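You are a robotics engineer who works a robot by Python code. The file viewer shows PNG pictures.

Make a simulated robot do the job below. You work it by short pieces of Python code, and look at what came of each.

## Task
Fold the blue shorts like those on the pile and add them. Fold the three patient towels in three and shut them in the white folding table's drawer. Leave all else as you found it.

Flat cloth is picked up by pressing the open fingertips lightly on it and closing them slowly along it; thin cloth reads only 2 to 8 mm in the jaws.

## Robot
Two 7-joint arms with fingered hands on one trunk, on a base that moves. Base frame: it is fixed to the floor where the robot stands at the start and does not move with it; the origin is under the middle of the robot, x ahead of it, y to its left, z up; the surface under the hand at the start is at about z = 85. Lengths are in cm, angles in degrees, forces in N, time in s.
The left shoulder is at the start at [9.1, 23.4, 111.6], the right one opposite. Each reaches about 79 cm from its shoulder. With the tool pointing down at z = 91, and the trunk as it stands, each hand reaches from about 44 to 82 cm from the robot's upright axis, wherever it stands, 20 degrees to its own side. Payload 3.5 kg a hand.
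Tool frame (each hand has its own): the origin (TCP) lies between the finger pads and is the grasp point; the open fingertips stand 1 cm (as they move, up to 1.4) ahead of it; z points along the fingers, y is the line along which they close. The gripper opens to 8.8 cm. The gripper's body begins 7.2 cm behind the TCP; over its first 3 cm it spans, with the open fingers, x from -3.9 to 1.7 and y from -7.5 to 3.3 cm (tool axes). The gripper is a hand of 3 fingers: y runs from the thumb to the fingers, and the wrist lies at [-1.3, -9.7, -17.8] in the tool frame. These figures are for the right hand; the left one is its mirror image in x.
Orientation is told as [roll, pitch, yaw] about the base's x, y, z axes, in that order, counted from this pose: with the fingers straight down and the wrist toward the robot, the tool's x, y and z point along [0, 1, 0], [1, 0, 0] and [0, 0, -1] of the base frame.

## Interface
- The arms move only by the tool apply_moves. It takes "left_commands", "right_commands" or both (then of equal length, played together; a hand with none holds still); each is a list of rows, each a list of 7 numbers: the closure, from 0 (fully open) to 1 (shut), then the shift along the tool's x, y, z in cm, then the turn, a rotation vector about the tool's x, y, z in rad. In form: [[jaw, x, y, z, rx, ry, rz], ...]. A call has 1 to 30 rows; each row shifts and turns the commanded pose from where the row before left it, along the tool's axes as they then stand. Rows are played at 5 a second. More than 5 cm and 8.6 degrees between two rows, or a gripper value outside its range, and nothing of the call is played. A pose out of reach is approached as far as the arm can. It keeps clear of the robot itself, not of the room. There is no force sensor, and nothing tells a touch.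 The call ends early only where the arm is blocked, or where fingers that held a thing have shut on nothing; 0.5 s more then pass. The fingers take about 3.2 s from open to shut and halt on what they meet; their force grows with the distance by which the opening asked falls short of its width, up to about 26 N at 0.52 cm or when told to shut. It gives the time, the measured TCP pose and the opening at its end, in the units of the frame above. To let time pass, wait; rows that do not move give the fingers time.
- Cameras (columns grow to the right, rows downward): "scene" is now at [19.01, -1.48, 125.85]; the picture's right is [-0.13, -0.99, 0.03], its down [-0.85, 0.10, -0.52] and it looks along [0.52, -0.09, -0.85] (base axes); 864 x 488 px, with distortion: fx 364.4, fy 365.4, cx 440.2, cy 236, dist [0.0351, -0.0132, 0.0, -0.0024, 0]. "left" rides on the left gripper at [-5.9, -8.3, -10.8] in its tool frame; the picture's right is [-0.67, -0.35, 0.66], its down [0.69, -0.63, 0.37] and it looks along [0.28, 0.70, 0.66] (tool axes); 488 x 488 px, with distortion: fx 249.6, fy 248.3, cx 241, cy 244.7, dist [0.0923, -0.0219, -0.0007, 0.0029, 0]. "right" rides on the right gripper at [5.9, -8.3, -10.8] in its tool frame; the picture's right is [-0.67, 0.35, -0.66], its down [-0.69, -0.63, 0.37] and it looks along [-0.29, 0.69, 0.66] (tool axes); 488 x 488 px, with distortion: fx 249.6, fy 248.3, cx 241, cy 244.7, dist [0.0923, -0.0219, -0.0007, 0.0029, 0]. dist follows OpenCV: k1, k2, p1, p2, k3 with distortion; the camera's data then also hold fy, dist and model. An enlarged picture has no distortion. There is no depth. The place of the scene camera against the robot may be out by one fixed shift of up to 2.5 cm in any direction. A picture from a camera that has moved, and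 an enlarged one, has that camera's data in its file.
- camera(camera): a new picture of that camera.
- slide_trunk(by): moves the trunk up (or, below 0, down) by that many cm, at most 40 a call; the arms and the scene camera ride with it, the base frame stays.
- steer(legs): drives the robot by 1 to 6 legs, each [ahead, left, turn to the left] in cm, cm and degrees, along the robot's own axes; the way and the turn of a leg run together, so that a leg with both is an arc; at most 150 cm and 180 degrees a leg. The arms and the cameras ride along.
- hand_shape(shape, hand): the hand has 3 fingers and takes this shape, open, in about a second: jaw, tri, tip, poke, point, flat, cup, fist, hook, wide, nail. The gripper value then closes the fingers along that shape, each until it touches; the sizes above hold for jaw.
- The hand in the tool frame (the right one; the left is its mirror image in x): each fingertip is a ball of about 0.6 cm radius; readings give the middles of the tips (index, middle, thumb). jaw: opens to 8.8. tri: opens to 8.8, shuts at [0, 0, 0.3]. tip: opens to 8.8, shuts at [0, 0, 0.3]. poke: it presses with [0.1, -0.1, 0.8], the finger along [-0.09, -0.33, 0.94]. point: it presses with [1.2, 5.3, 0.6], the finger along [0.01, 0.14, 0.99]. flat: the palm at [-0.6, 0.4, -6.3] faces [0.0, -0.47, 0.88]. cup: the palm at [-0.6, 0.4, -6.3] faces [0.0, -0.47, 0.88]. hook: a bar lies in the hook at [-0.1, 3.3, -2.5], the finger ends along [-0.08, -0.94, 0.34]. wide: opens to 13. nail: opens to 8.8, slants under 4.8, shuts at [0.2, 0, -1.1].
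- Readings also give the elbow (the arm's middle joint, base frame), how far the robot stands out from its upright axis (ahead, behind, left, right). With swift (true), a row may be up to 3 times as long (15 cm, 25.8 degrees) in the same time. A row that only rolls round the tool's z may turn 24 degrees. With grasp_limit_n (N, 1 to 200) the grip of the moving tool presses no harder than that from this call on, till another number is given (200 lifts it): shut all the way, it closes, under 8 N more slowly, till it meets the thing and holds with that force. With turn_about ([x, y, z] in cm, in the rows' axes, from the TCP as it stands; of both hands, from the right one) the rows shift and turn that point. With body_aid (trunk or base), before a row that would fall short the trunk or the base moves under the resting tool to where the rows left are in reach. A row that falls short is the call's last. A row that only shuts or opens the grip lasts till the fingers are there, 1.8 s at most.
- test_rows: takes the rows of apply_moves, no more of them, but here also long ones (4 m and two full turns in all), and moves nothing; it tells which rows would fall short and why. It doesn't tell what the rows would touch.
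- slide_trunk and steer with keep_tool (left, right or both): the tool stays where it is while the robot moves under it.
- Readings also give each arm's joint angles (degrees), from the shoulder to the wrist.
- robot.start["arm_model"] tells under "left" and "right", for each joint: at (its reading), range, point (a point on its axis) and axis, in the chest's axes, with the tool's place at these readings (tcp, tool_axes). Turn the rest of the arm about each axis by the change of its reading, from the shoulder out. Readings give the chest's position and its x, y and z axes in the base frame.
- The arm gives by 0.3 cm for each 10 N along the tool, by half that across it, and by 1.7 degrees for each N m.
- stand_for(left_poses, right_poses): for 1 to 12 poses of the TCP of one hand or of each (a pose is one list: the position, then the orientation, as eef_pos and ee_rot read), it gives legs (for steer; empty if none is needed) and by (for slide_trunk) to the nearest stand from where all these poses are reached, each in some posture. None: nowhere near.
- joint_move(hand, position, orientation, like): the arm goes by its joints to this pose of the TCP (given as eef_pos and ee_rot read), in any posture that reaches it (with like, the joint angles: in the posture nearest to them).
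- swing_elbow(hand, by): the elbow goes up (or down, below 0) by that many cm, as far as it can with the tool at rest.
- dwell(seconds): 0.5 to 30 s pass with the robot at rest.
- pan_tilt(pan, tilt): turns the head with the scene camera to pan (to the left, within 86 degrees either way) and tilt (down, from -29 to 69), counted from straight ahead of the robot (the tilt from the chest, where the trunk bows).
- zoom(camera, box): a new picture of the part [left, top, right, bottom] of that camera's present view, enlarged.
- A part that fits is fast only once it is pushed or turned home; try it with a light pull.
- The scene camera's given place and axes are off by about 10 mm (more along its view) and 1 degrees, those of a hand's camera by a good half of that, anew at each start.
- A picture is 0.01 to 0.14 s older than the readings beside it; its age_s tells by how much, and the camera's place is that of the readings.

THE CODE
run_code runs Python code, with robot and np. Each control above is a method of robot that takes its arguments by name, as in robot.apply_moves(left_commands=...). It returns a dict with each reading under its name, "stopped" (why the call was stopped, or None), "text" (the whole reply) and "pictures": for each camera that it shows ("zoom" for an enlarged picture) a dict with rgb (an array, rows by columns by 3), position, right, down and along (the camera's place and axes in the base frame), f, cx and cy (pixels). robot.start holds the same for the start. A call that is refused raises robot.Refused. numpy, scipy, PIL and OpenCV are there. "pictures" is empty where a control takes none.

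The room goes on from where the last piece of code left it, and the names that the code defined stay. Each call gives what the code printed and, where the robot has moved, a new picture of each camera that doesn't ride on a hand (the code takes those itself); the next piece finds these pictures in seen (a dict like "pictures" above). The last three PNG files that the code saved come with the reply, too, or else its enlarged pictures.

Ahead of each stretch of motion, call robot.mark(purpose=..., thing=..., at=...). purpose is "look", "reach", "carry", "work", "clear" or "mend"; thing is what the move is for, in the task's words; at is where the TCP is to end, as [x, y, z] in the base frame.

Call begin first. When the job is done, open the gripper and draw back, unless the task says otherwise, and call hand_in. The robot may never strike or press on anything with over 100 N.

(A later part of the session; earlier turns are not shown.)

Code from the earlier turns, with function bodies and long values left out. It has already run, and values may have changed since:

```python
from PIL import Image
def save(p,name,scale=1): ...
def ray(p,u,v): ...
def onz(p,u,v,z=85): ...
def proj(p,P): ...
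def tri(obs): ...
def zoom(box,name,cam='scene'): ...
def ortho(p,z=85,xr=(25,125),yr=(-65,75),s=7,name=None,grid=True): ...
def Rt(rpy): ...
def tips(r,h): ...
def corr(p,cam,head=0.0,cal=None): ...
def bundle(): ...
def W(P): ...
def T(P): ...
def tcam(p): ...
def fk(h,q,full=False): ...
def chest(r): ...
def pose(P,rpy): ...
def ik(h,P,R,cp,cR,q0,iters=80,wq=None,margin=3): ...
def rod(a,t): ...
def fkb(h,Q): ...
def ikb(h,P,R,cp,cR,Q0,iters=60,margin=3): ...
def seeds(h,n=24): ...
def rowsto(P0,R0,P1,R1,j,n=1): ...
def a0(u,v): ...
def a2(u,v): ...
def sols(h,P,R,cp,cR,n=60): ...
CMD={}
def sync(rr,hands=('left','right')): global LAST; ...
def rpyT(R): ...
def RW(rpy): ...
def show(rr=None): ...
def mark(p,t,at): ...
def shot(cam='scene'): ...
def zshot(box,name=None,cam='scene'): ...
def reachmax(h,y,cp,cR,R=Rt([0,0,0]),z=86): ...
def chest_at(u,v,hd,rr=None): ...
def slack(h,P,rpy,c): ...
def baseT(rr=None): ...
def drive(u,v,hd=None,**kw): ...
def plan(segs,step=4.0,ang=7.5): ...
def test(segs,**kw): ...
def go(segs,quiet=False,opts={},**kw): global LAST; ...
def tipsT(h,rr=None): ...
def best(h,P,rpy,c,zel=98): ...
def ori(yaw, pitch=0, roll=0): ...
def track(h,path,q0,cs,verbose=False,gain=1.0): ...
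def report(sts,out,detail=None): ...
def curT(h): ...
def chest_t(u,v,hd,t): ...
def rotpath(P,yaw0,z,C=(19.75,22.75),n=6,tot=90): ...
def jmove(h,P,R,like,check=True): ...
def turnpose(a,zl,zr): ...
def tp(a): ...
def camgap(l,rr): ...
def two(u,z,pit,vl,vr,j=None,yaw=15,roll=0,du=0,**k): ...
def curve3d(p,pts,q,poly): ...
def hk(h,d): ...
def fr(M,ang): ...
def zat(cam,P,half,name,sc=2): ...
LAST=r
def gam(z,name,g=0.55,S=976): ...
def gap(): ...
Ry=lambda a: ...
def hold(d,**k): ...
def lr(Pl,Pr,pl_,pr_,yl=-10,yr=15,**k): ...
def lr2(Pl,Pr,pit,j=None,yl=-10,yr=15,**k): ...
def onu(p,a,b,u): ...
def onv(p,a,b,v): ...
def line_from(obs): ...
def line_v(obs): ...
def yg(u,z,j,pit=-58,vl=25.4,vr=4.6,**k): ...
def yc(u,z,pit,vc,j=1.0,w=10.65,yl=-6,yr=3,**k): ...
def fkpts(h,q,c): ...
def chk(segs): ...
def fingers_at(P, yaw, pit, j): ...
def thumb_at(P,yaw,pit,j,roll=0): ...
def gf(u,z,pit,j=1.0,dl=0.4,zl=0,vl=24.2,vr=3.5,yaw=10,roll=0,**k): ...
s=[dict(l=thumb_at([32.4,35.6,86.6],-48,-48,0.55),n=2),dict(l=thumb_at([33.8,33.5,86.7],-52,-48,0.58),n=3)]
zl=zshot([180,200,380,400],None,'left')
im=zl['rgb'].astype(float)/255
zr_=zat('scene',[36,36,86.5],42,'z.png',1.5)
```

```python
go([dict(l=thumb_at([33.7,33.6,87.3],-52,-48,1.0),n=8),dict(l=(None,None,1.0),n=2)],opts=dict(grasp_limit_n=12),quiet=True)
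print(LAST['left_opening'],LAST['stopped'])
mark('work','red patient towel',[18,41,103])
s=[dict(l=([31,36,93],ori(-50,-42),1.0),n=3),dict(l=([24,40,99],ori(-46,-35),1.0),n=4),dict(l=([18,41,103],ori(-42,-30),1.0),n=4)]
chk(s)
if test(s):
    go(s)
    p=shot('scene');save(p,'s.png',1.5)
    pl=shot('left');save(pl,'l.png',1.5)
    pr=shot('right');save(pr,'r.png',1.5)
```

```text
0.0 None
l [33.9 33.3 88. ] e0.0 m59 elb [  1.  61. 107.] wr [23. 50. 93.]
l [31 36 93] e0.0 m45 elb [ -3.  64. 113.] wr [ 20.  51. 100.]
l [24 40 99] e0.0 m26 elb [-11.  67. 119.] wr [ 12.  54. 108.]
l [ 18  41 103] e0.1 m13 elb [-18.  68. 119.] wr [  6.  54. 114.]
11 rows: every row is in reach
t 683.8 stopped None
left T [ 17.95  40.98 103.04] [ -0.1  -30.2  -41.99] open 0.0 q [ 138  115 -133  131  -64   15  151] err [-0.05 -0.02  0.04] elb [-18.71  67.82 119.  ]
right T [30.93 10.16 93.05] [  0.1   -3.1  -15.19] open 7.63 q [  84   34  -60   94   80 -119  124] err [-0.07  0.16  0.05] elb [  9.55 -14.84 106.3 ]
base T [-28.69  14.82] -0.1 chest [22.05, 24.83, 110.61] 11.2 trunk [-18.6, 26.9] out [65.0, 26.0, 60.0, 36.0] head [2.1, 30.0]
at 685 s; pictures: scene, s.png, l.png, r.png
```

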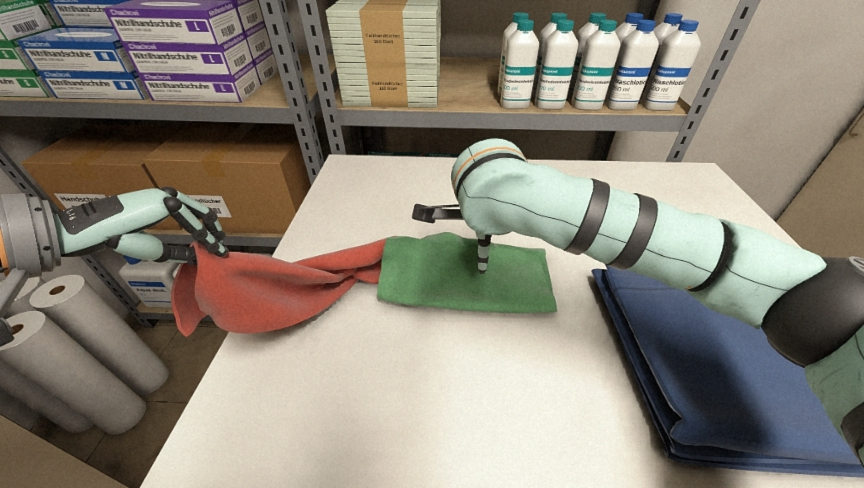

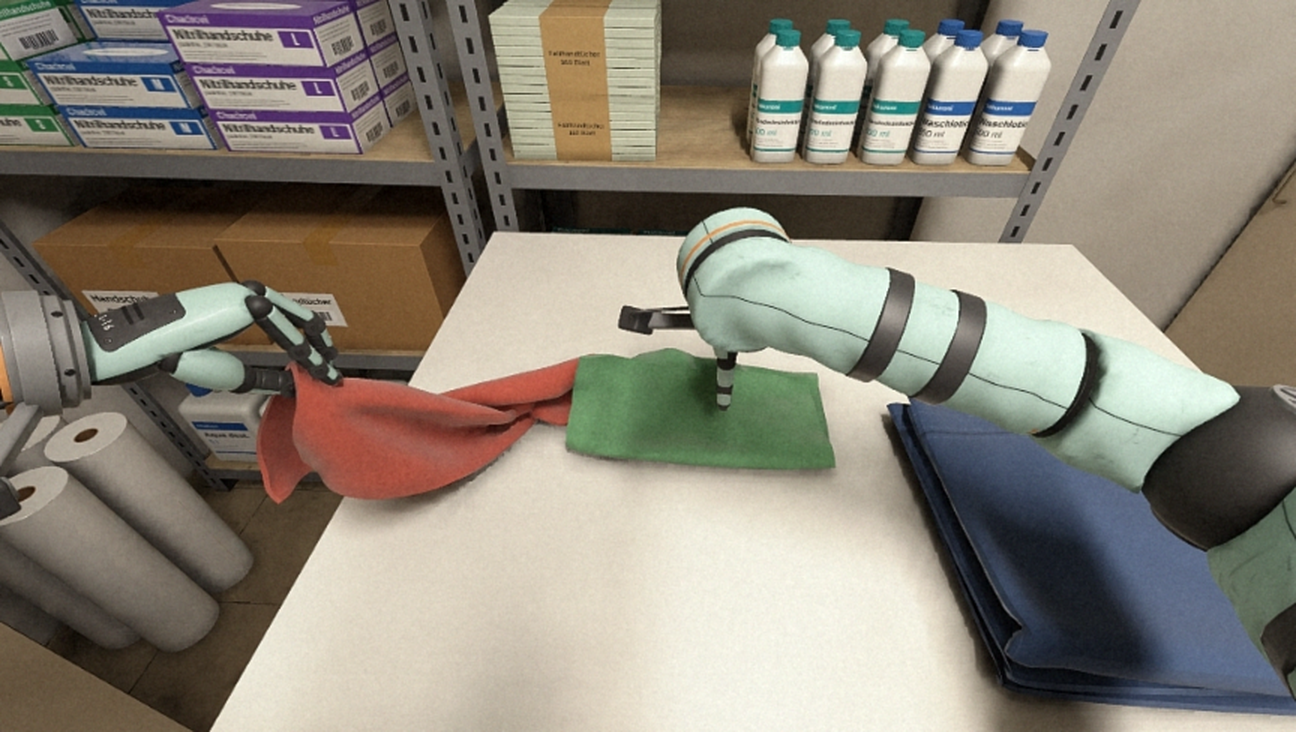

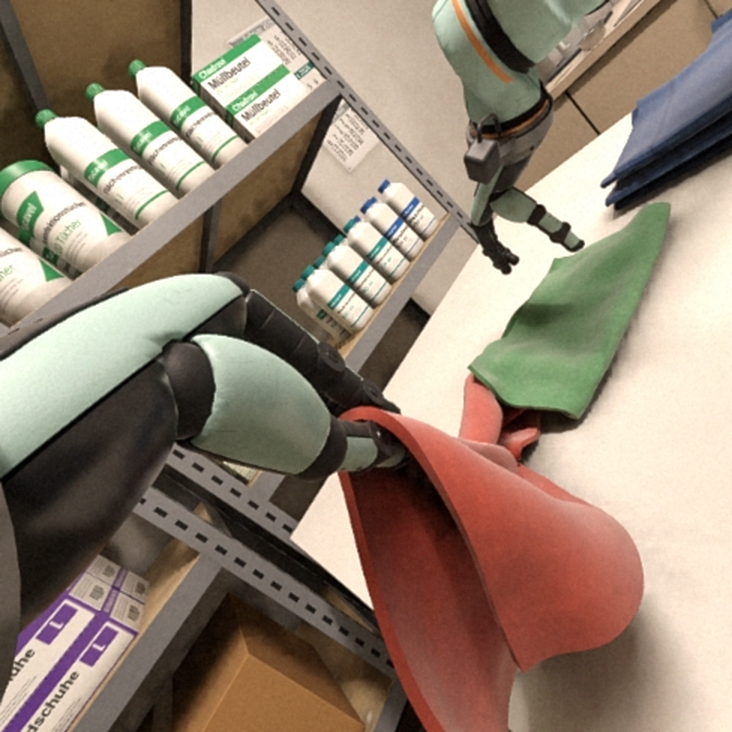

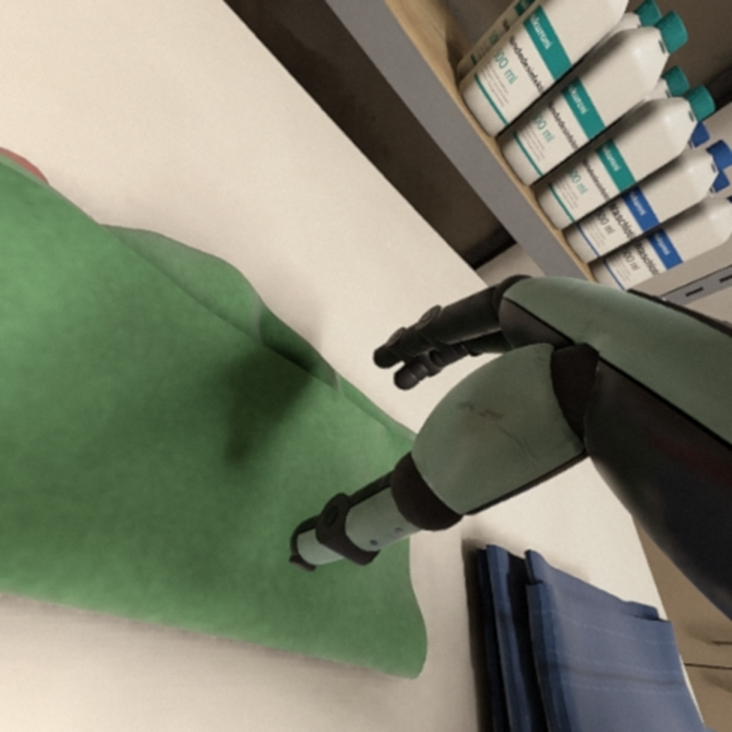

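```python
def rot2(v,a): a=np.radians(a);return np.array([v[0]*np.cos(a)-v[1]*np.sin(a),v[0]*np.sin(a)+v[1]*np.cos(a)])
def turn(th,y0,K1=(31,17),z=86.85,j=0.2):
    K=np.array([33.5,22.5])+(np.array(K1)-[33.5,22.5])*th/90;P=K+rot2([-2.3,-11.0],th)
    return dict(r=([P[0],P[1],z],ori(y0+th,-2),j),n=3)
for y0 in (-15,-25):
  for K1 in [(31,17),(29,16)]:
    s=[dict(r=([31.2,11.5,89.5],ori(y0,-2),0.2),n=2),turn(0,y0)]+[turn(t,y0,K1) for t in (18,36,54,72,90)]
    print(y0,K1);test(s)
```

```text
-15 (31, 17)
20 rows: right hand would fall short: row 19, 20 (row 19: the arm is stretched; short by 0.7 cm and 6.0 degrees; the last pose is in reach with the trunk moved by -15.0 cm; with body_aid the robot looks for a place from which the rows are in reach)
-15 (29, 16)
20 rows: every row is in reach
-25 (31, 17)
20 rows: right hand would fall short: row 20 (row 20: the arm is stretched; short by 0.6 cm and 4.0 degrees; the last pose is in reach with the trunk moved by -15.0 cm; with body_aid the robot looks for a place from which the rows are in reach)
-25 (29, 16)
20 rows: every row is in reach
at 686 s; pictures: scene
```

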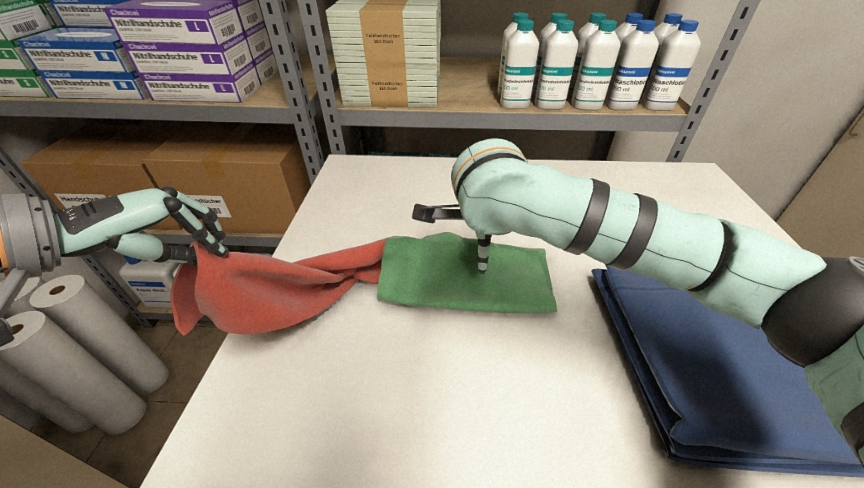

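```python
def turn(th,y0,K1=(31,17),z=86.85,j=0.2):
    K=np.array([33.5,22.5])+(np.array(K1)-[33.5,22.5])*th/90;P=K+rot2([-2.3,-10.5],th)
    return dict(r=([P[0],P[1],z],ori(y0+th,-2),j),n=3)
for y0,K1 in [(-30,(32,15.5)),(-30,(31,15.5)),(-25,(31,15.5))]:
    s=[dict(r=([31.2,12,89.5],ori(y0,-2),0.2),n=2),turn(0,y0)]+[turn(t,y0,K1) for t in (18,36,54,72,90)]
    print(y0,K1);test(s)
chk(s)
```

```text
-30 (32, 15.5)
21 rows: every row is in reach
-30 (31, 15.5)
21 rows: every row is in reach
-25 (31, 15.5)
20 rows: every row is in reach
r [31. 10. 93.] e0.0 m45 elb [  9. -15. 106.] wr [ 20.  12. 110.]
r [31.2 12.  89.5] e0.0 m37 elb [ 10. -11. 105.] wr [ 21.  15. 107.]
r [31.2 12.  86.8] e0.0 m38 elb [ 10. -11. 104.] wr [ 21.  15. 104.]
r [34.1 10.4 86.8] e0.0 m48 elb [  9. -14. 104.] wr [ 24.  10. 104.]
r [36.8  9.9 86.8] e0.0 m56 elb [  9. -16. 104.] wr [ 27.   7. 104.]
r [39.1 10.3 86.8] e0.0 m56 elb [  9. -15. 104.] wr [ 31.   4. 104.]
r [40.8 11.5 86.8] e0.0 m46 elb [ 10. -11. 104.] wr [ 35.   3. 104.]
r [41.5 13.2 86.8] e0.3 m9 elb [ 10.  -2. 108.] wr [ 38.   3. 104.]
at 686 s; pictures: scene
```

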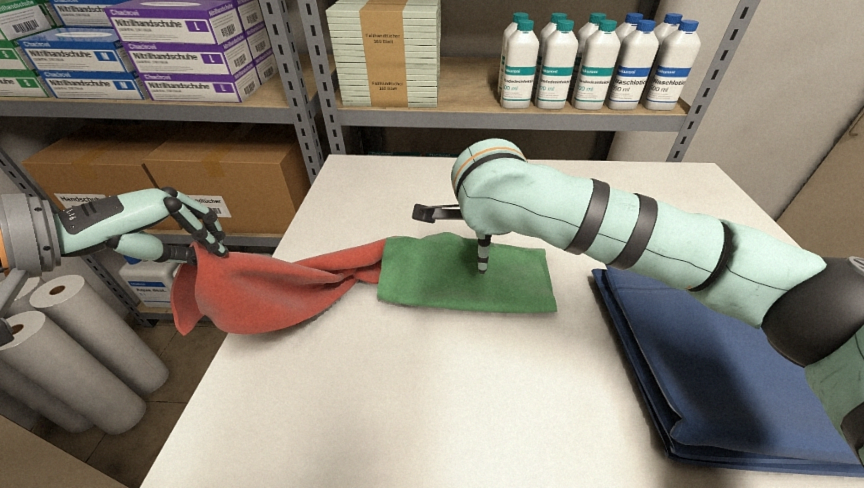

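```python
mark('work','green patient towel',[42.5,13.2,86.85])
y0,K1=-30,(32,15.5)
s0=[dict(r=([31.2,12,89.5],ori(y0,-2),0.2),n=2),turn(0,y0)]
s=[turn(t,y0,K1) for t in (18,36,54,72,90)]
for i,g in enumerate(s):
    f=(i+1)/5;g['l']=(np.array([18,41,103])*(1-f)+np.array([14,33,101])*f,ori(-42+10*f,-30+5*f),1.0)
if test(s0+s):
    go(s0);print(tipsT('right'))
    pr=shot('right');save(pr,'r.png',1.5)
    go(s[:2])
    p=shot('scene');save(p,'s.png',1.5)
```

```text
21 rows: every row is in reach
t 687.9 stopped None
left T [ 17.97  40.98 103.04] [ -0.1  -30.1  -42.09] open 0.0 q [ 138  115 -133  131  -63   15  151] err [-0.03 -0.02  0.04] elb [-18.71  67.82 119.1 ]
right T [31.14 12.11 86.99] [ -0.1   -2.1  -29.99] open 6.79 q [  84   25  -65   82   79 -124  141] err [-0.06  0.11  0.14] elb [  9.7  -10.19 103.9 ]
base T [-28.7   14.81] -0.1 chest [22.08, 24.84, 110.61] 11.2 trunk [-18.6, 26.9] out [65.0, 26.0, 60.0, 32.0] head [2.1, 30.0]
[[34.99 10.45 86.84]
 [34.34  9.31 86.87]
 [27.62 14.17 86.67]]
t 692.2 stopped None
left T [ 16.38  37.68 102.24] [  0.   -28.1  -38.39] open 0.0 q [ 12 124  -8 137 -23  -6 138] err [-0.02 -0.12  0.04] elb [-17.32  64.27 126.3 ]
right T [37.17  9.99 86.98] [-0.2  -2.1   5.91] open 7.1 q [ 82  34 -62  78  67 -81  81] err [-0.04  0.14  0.13] elb [  9.1  -15.08 104.4 ]
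base T [-28.7   14.81] -0.1 chest [22.08, 24.79, 110.58] 11.2 trunk [-18.6, 26.9] out [72.0, 26.0, 57.0, 37.0] head [2.1, 30.0]
at 693 s; pictures: scene, r.png, s.png
```

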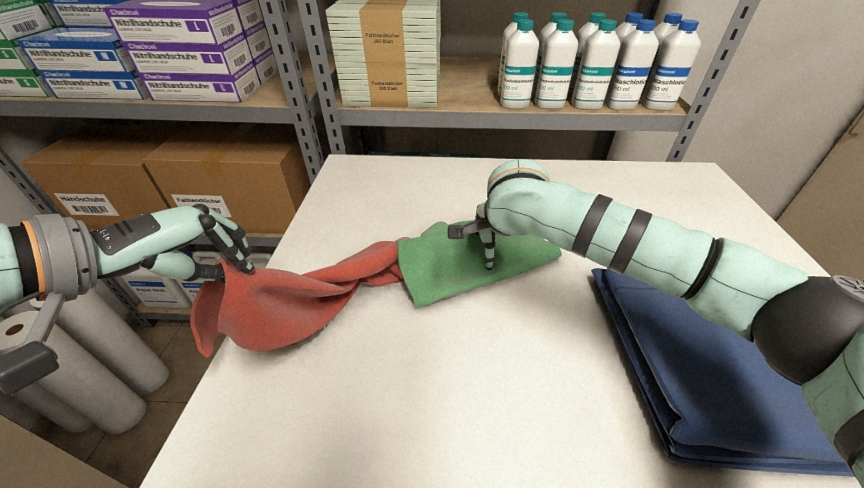

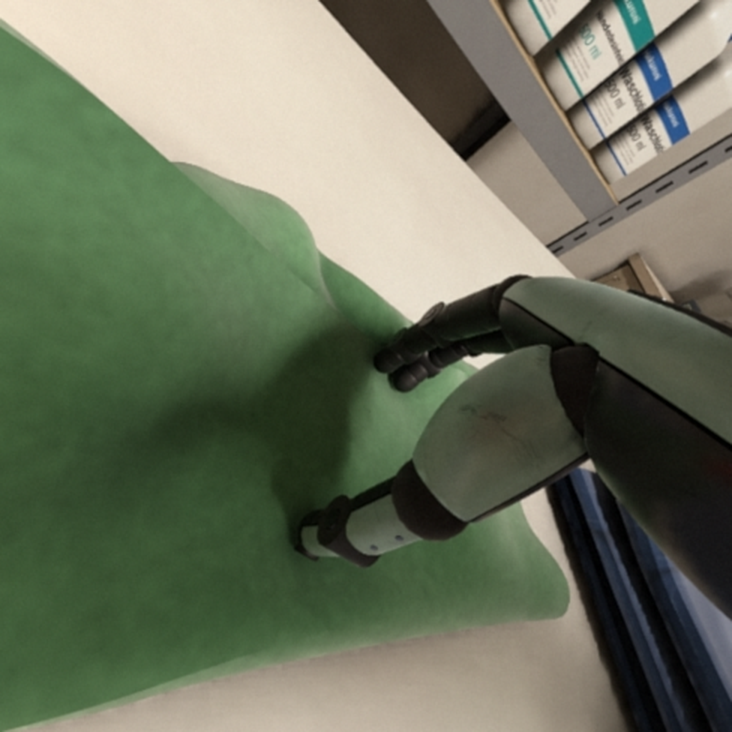

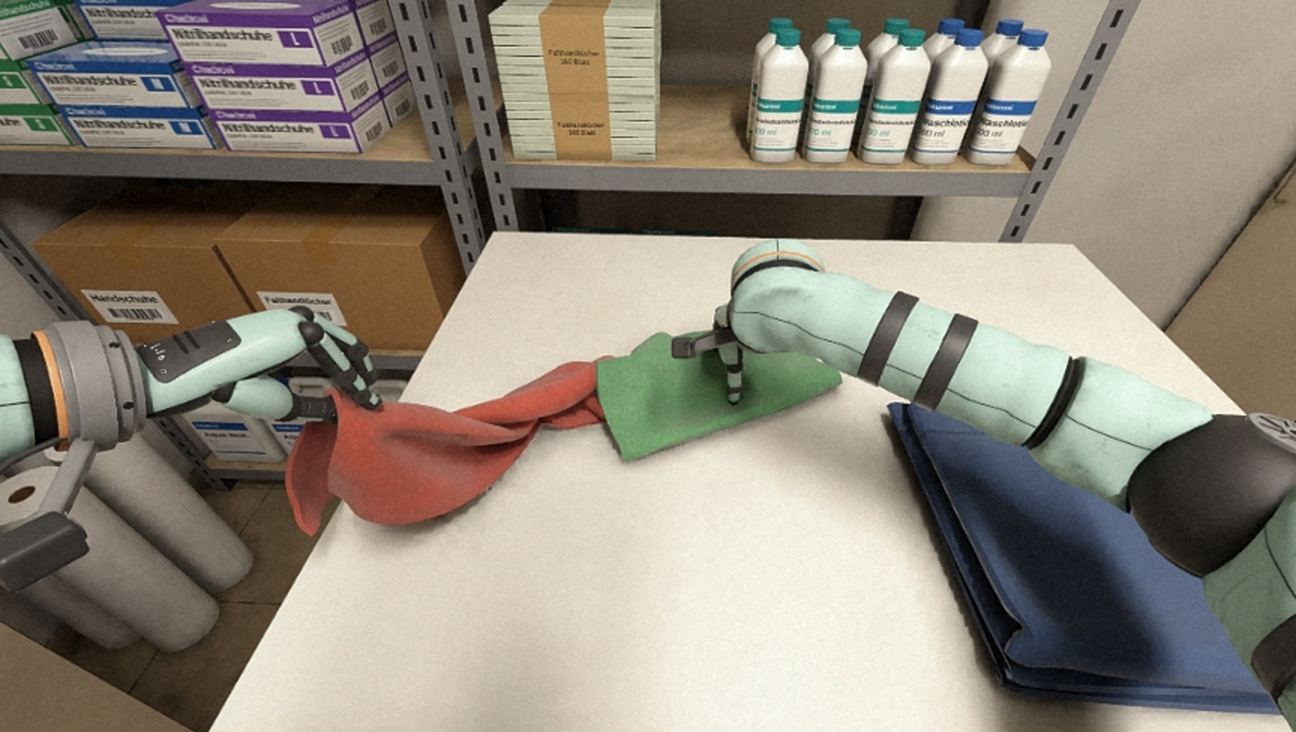

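```python
s=[turn(t,y0,K1) for t in (54,72,90)]
if test(s):
    go(s)
    p=shot('scene');save(p,'s.png',1.5)
    pl=shot('left');save(pl,'l.png',1.5)
    pr=shot('right');save(pr,'r.png',1.5)
```

```text
9 rows: every row is in reach
t 696.0 stopped None
left T [ 16.34  37.78 102.23] [  0.   -28.1  -38.39] open 0.0 q [ 13 124  -9 137 -23  -6 138] err [-0.06 -0.02  0.03] elb [-17.32  64.27 126.3 ]
right T [42.53 13.25 86.9 ] [-0.1  -2.   58.11] open 6.97 q [ 94  10 -42   8 106 -69 -34] err [0.03 0.05 0.05] elb [  9.75  -1.4  108.5 ]
base T [-28.7   14.81] -0.1 chest [22.1, 24.84, 110.59] 11.2 trunk [-18.6, 26.9] out [76.0, 26.0, 57.0, 31.0] head [2.1, 30.0]
at 697 s; pictures: scene, s.png, l.png, r.png
```

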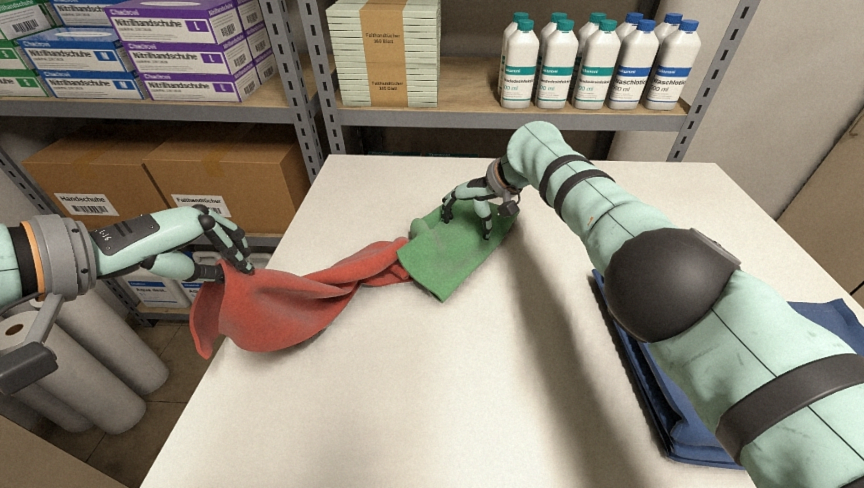

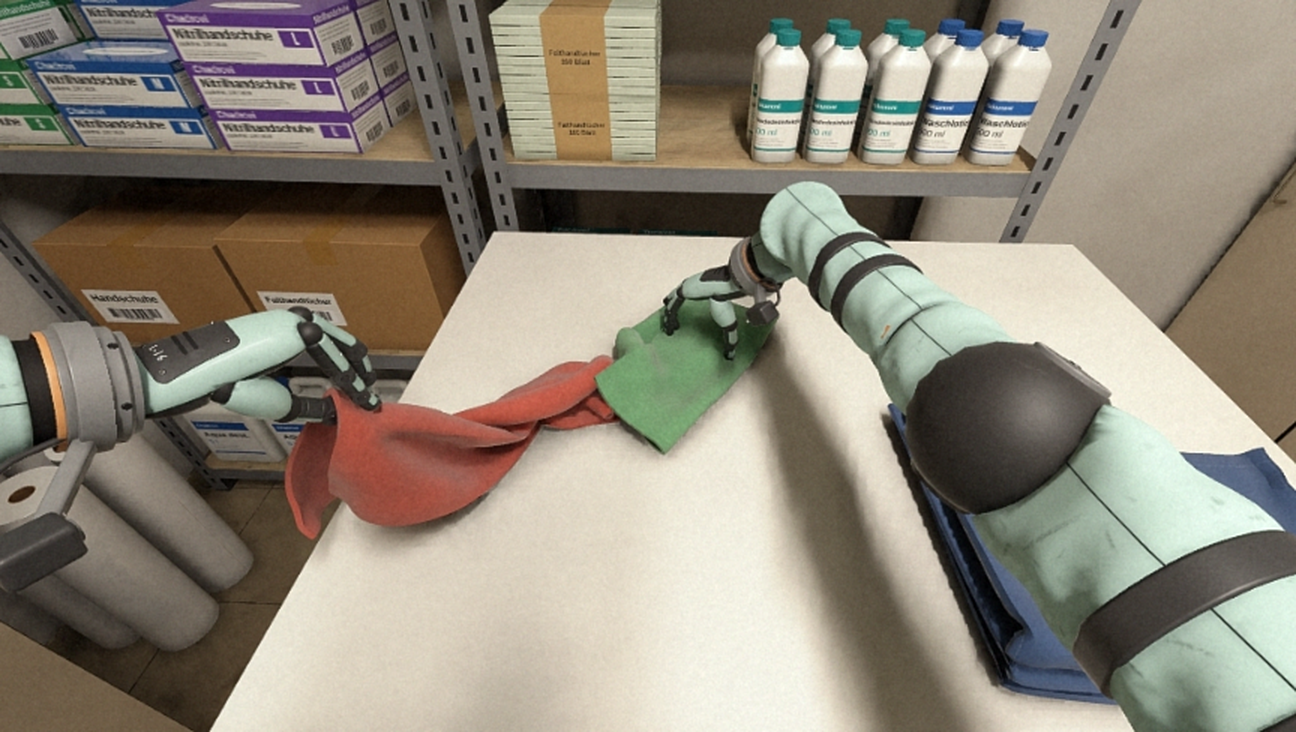

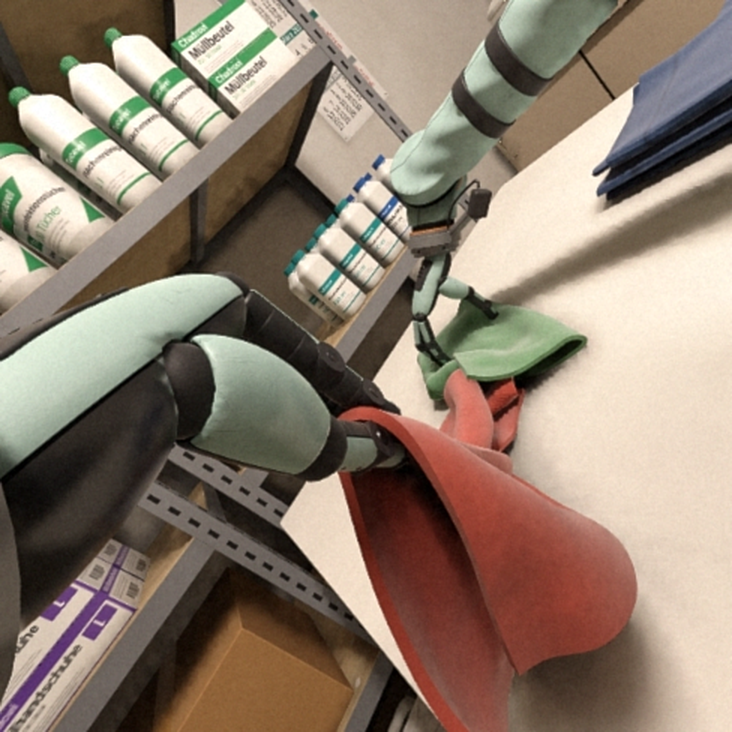

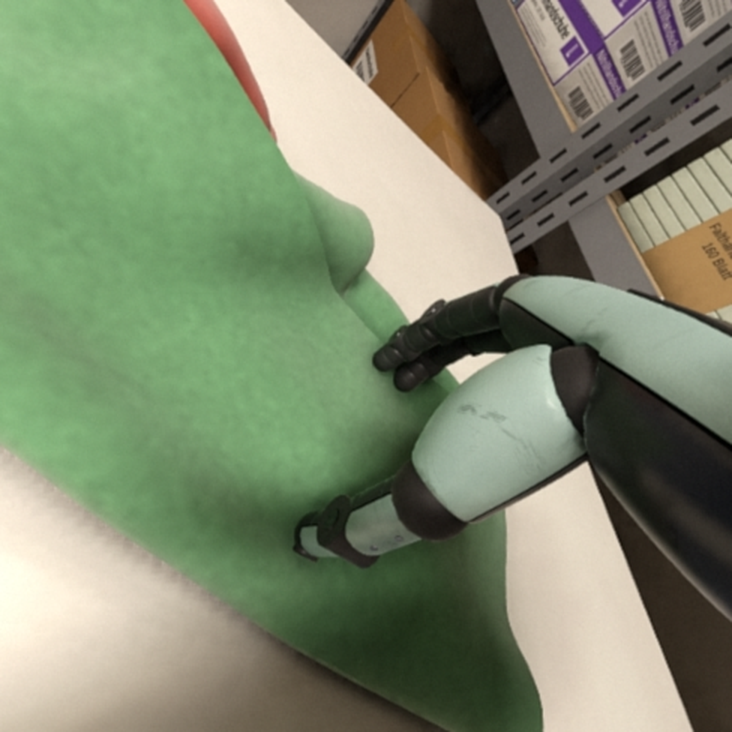

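```python
ortho(p,86,(5,62),(-5,52),16,'o.png')
z1=zshot([180,200,440,370],None);save(z1,'z.png',1.5)
z2=zshot([320,215,440,305],None);save(z2,'z2.png',1.5)
```

```text
at 697 s; pictures: o.png, z.png, z2.png
```

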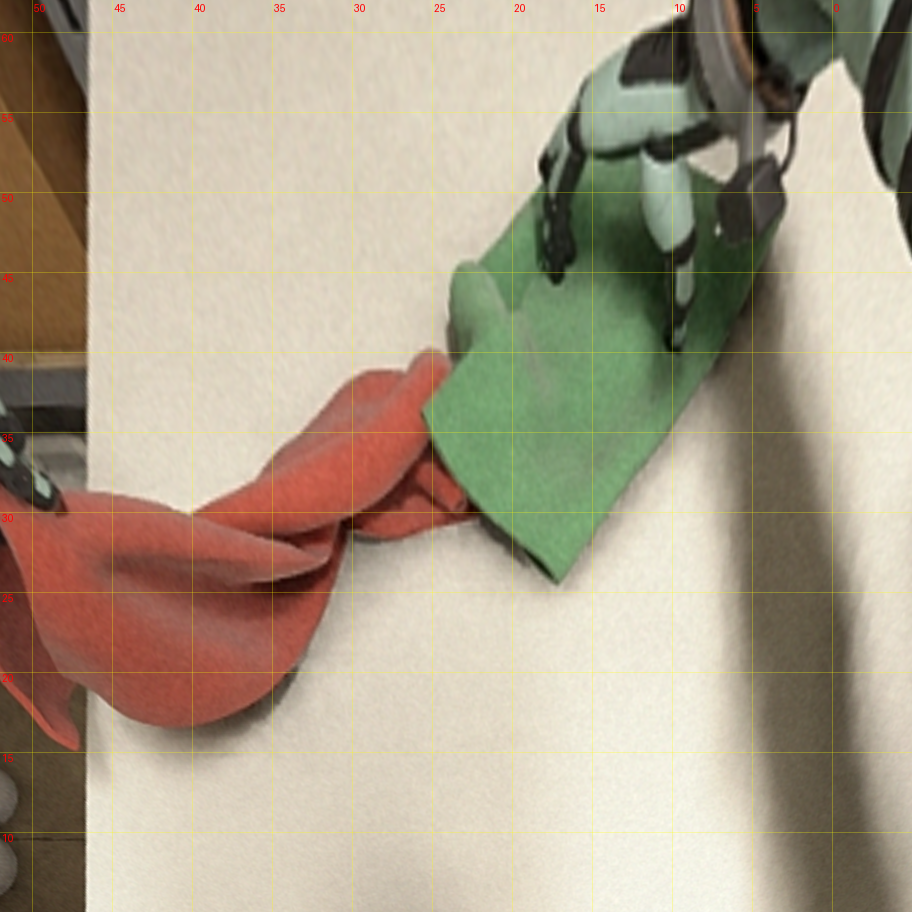

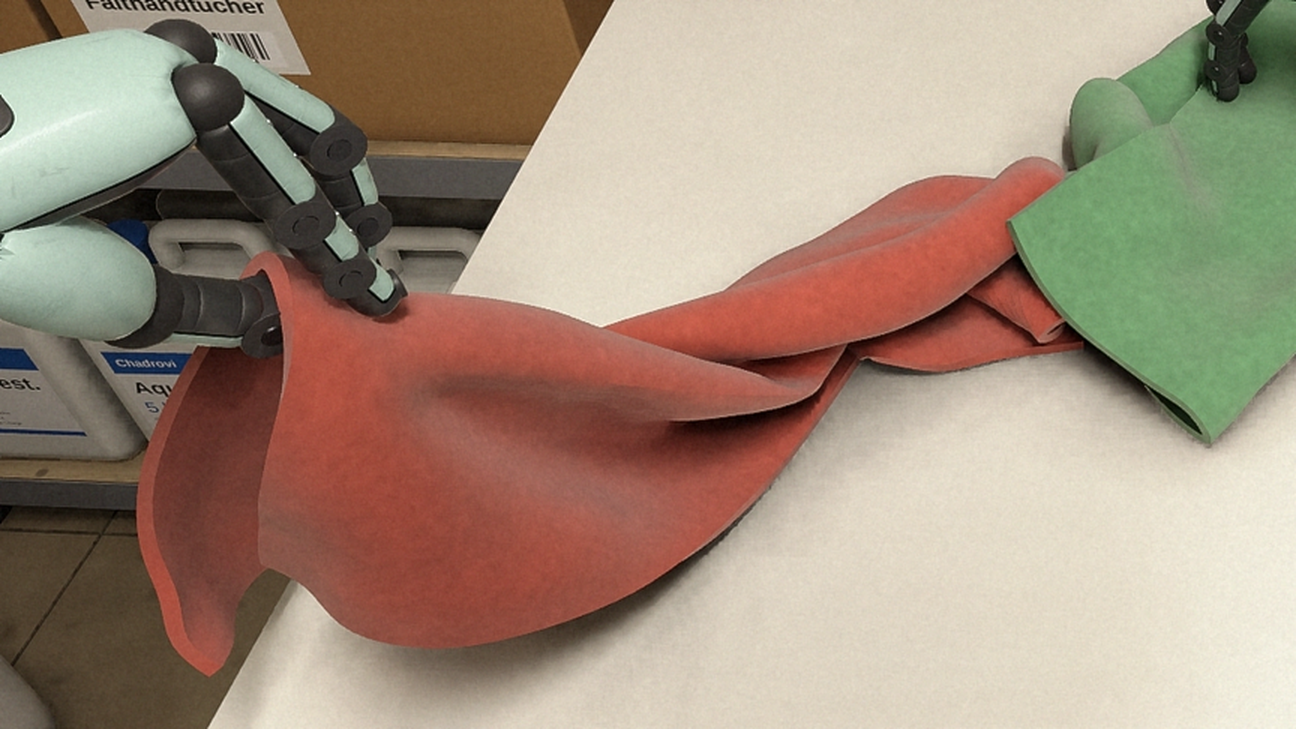

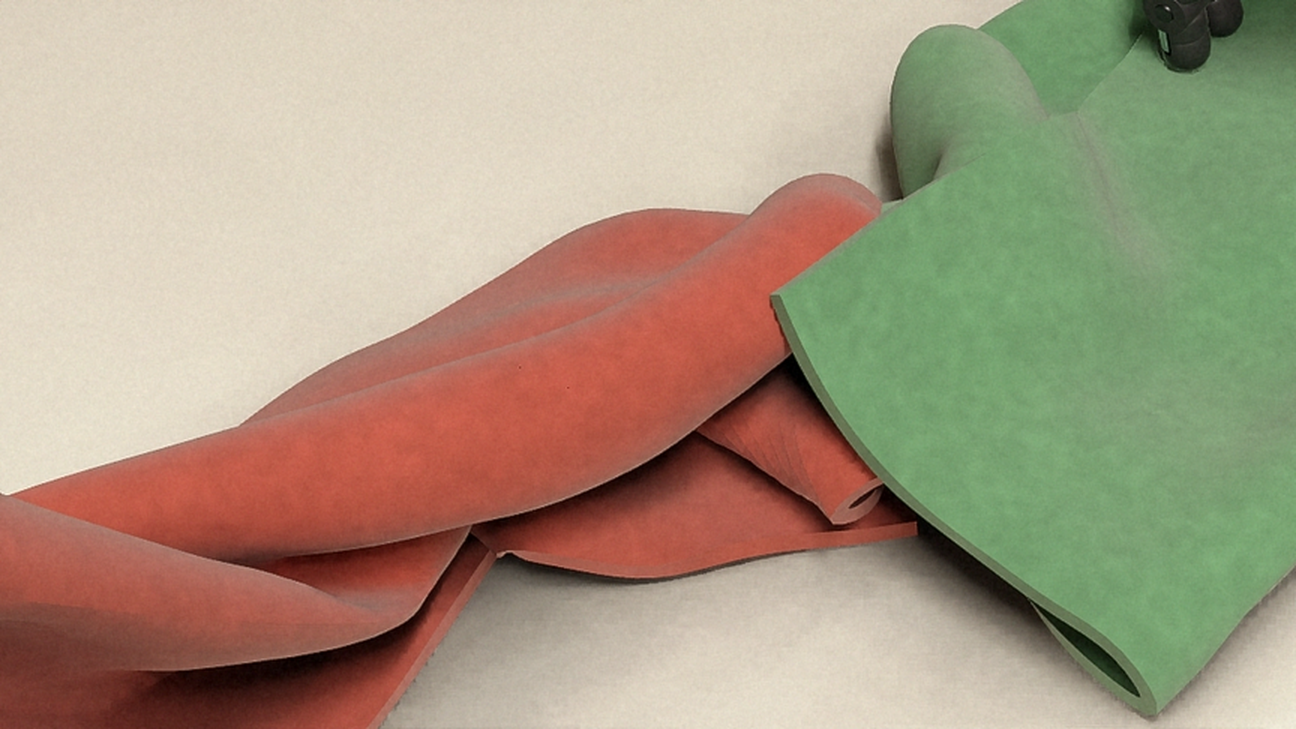

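```python
tp=tipsT('right');F=tp[:2].mean(0);print(tp)
F[2]=86.7
s=[dict(r=fingers_at(F,50,5,0.2),n=2),dict(r=fingers_at(F,27,5,0.2),n=4),dict(r=fingers_at(F,27,-6,0.2),n=3),dict(r=fingers_at(F,43,-6,0.2),n=4),dict(r=fingers_at(F+[-0.5,0,0],60,-6,0.2),n=4)]
if test(s):
    go(s);print(tipsT('right'))
    p=shot('scene');ortho(p,86,(5,62),(-5,52),16,'o.png')
    pr=shot('right');save(pr,'r.png',1.5)
```

```text
[[44.28 17.07 86.6 ]
 [45.46 16.28 86.64]
 [40.35  9.8  86.59]]
17 rows: every row is in reach
t 701.0 stopped None
left T [ 16.33  37.77 102.21] [ -0.1  -28.1  -37.79] open 0.0 q [ 12 124  -8 137 -23  -6 138] err [-0.07 -0.03  0.01] elb [-17.29  64.17 126.5 ]
right T [42.21 13.12 86.75] [ 0.2  -5.9  58.21] open 3.84 q [ 86  19 -47  31 106 -65 -24] err [-0.09  0.01  0.2 ] elb [  9.97  -7.29 105.1 ]
base T [-28.7   14.81] -0.1 chest [22.05, 24.85, 110.63] 11.1 trunk [-18.6, 26.9] out [75.0, 26.0, 57.0, 31.0] head [2.1, 30.0]
[[43.27 15.52 86.7 ]
 [44.52 15.06 86.7 ]
 [40.85 11.35 86.23]]
at 701 s; pictures: scene, o.png, r.png
```

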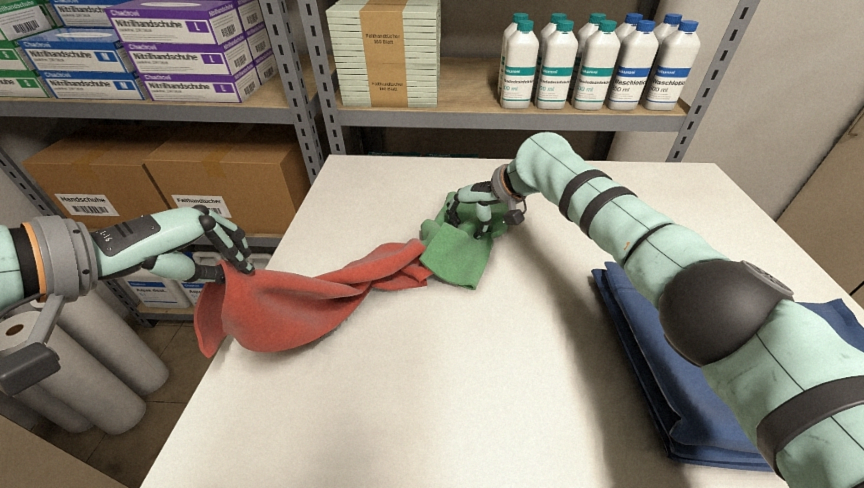

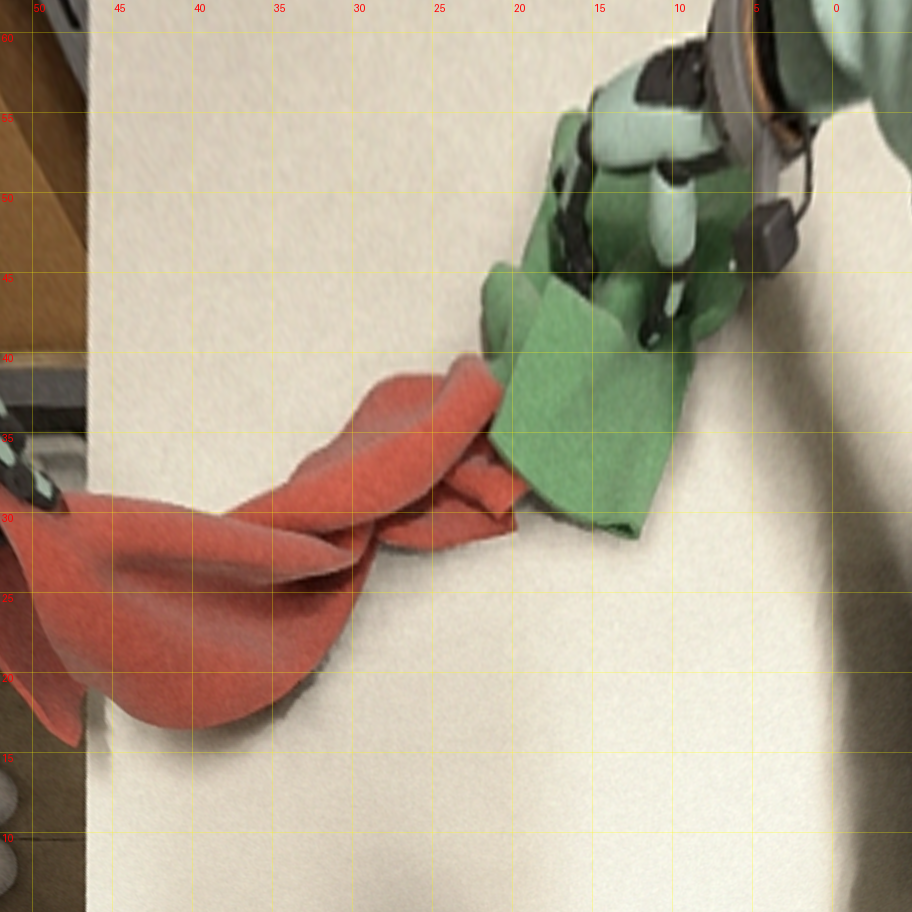

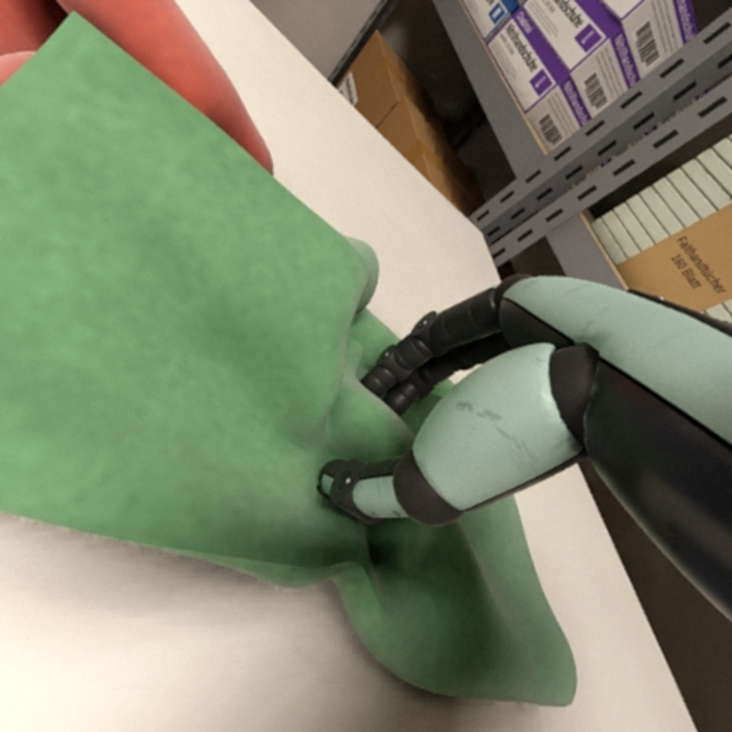

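```python
z1=zshot([400,180,560,300],None);save(z1,'z.png',1.5)
pl=shot('left');zl=zshot([255,170,405,320],None,'left');save(zl,'zl.png',2)
```

```text
at 701 s; pictures: z.png, zl.png
```

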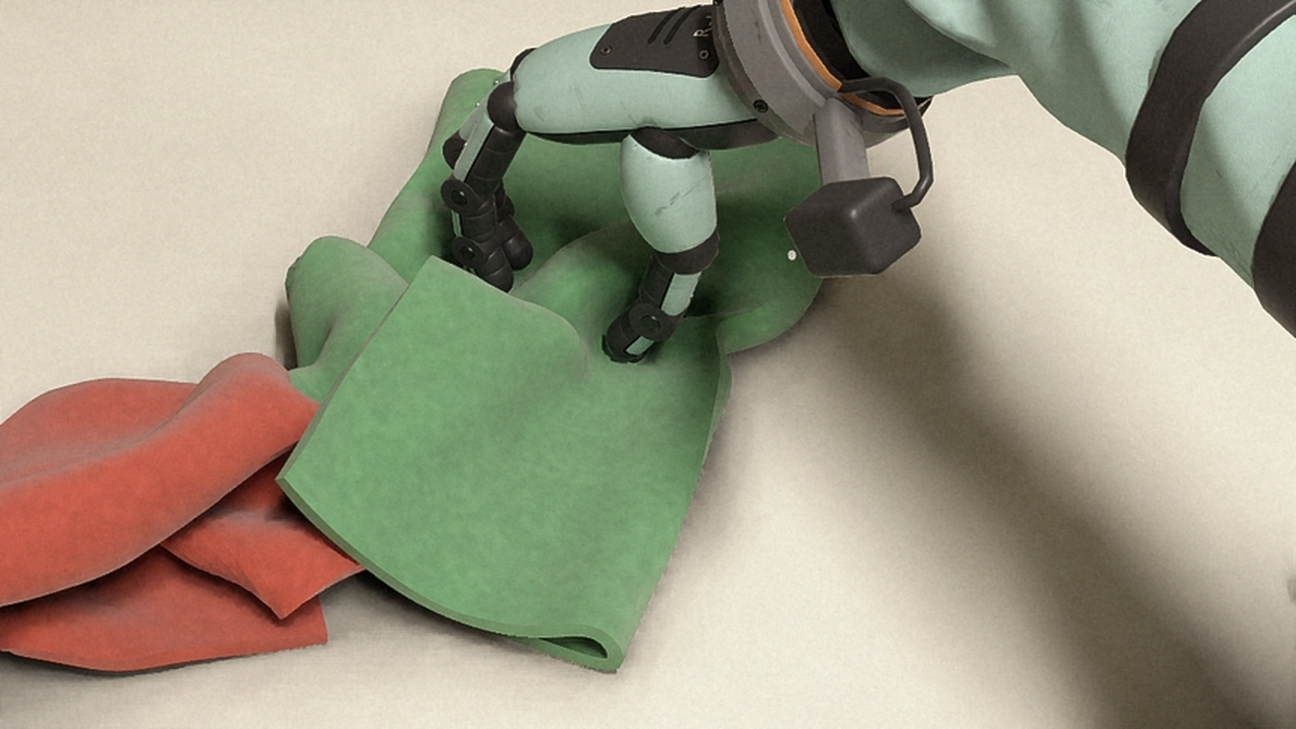

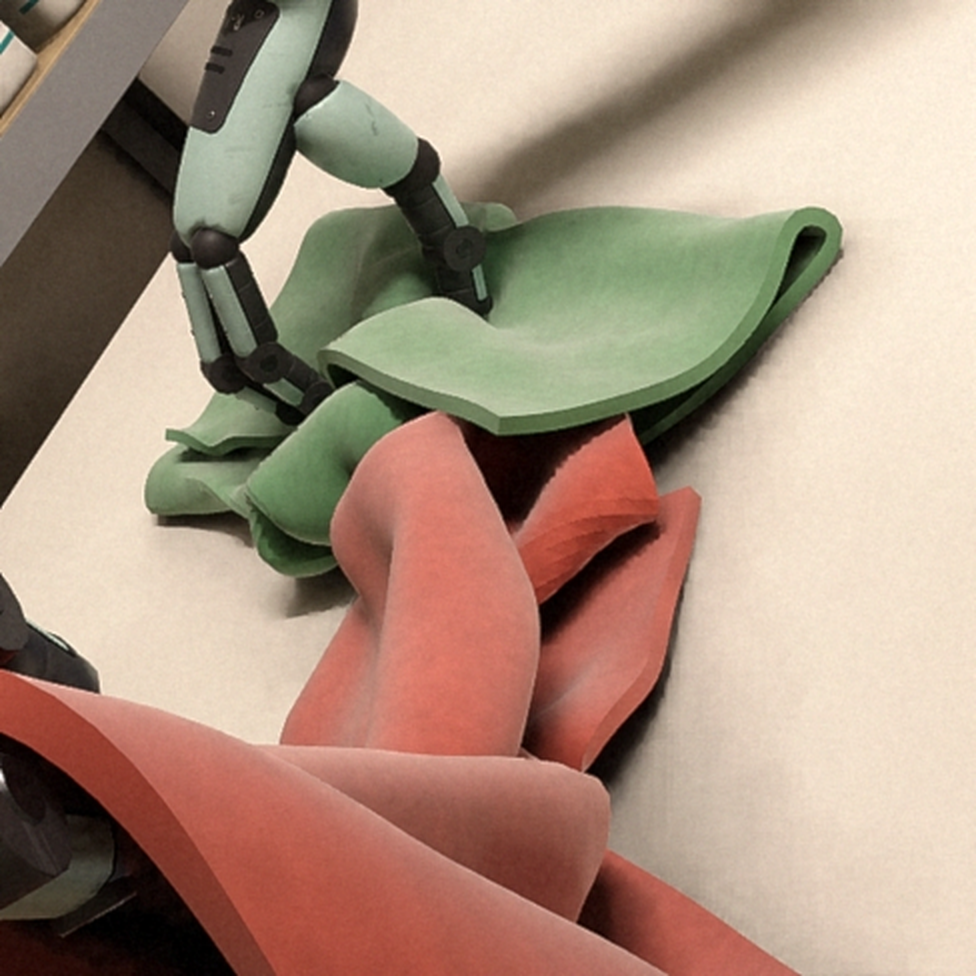

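```python
mark('mend','green patient towel',[42.2,13.1,86.9])
P=T(CMD['right'][0]);print(P)
go([dict(r=(P+[0,0,0.25],ori(56,-5),0.12),n=3),dict(r=(P+[0,0,0.3],ori(54,-4),0.1),n=6)])
print(tipsT('right'))
z1=zshot([400,180,560,300],None);save(z1,'z.png',1.5)
pr=shot('right');save(pr,'r.png',1.5)
```

```text
[42.31 13.1  86.55]
t 703.6 stopped None
left T [ 16.33  37.73 102.22] [ -0.1  -28.1  -37.79] open 0.0 q [ 12 124  -9 137 -23  -7 138] err [-0.07 -0.07  0.02] elb [-17.29  64.17 126.5 ]
right T [42.15 13.02 86.97] [-0.1  -3.8  52.31] open 7.19 q [ 86  21 -52  38 101 -63 -12] err [-0.16 -0.08  0.12] elb [  9.98  -8.33 105.1 ]
base T [-28.7   14.81] -0.1 chest [22.07, 24.8, 110.63] 11.2 trunk [-18.6, 26.9] out [76.0, 26.0, 57.0, 31.0] head [2.1, 30.0]
[[43.84 16.1  86.77]
 [45.2  15.58 86.96]
 [39.96 10.11 86.32]]
at 704 s; pictures: scene, z.png, r.png
```

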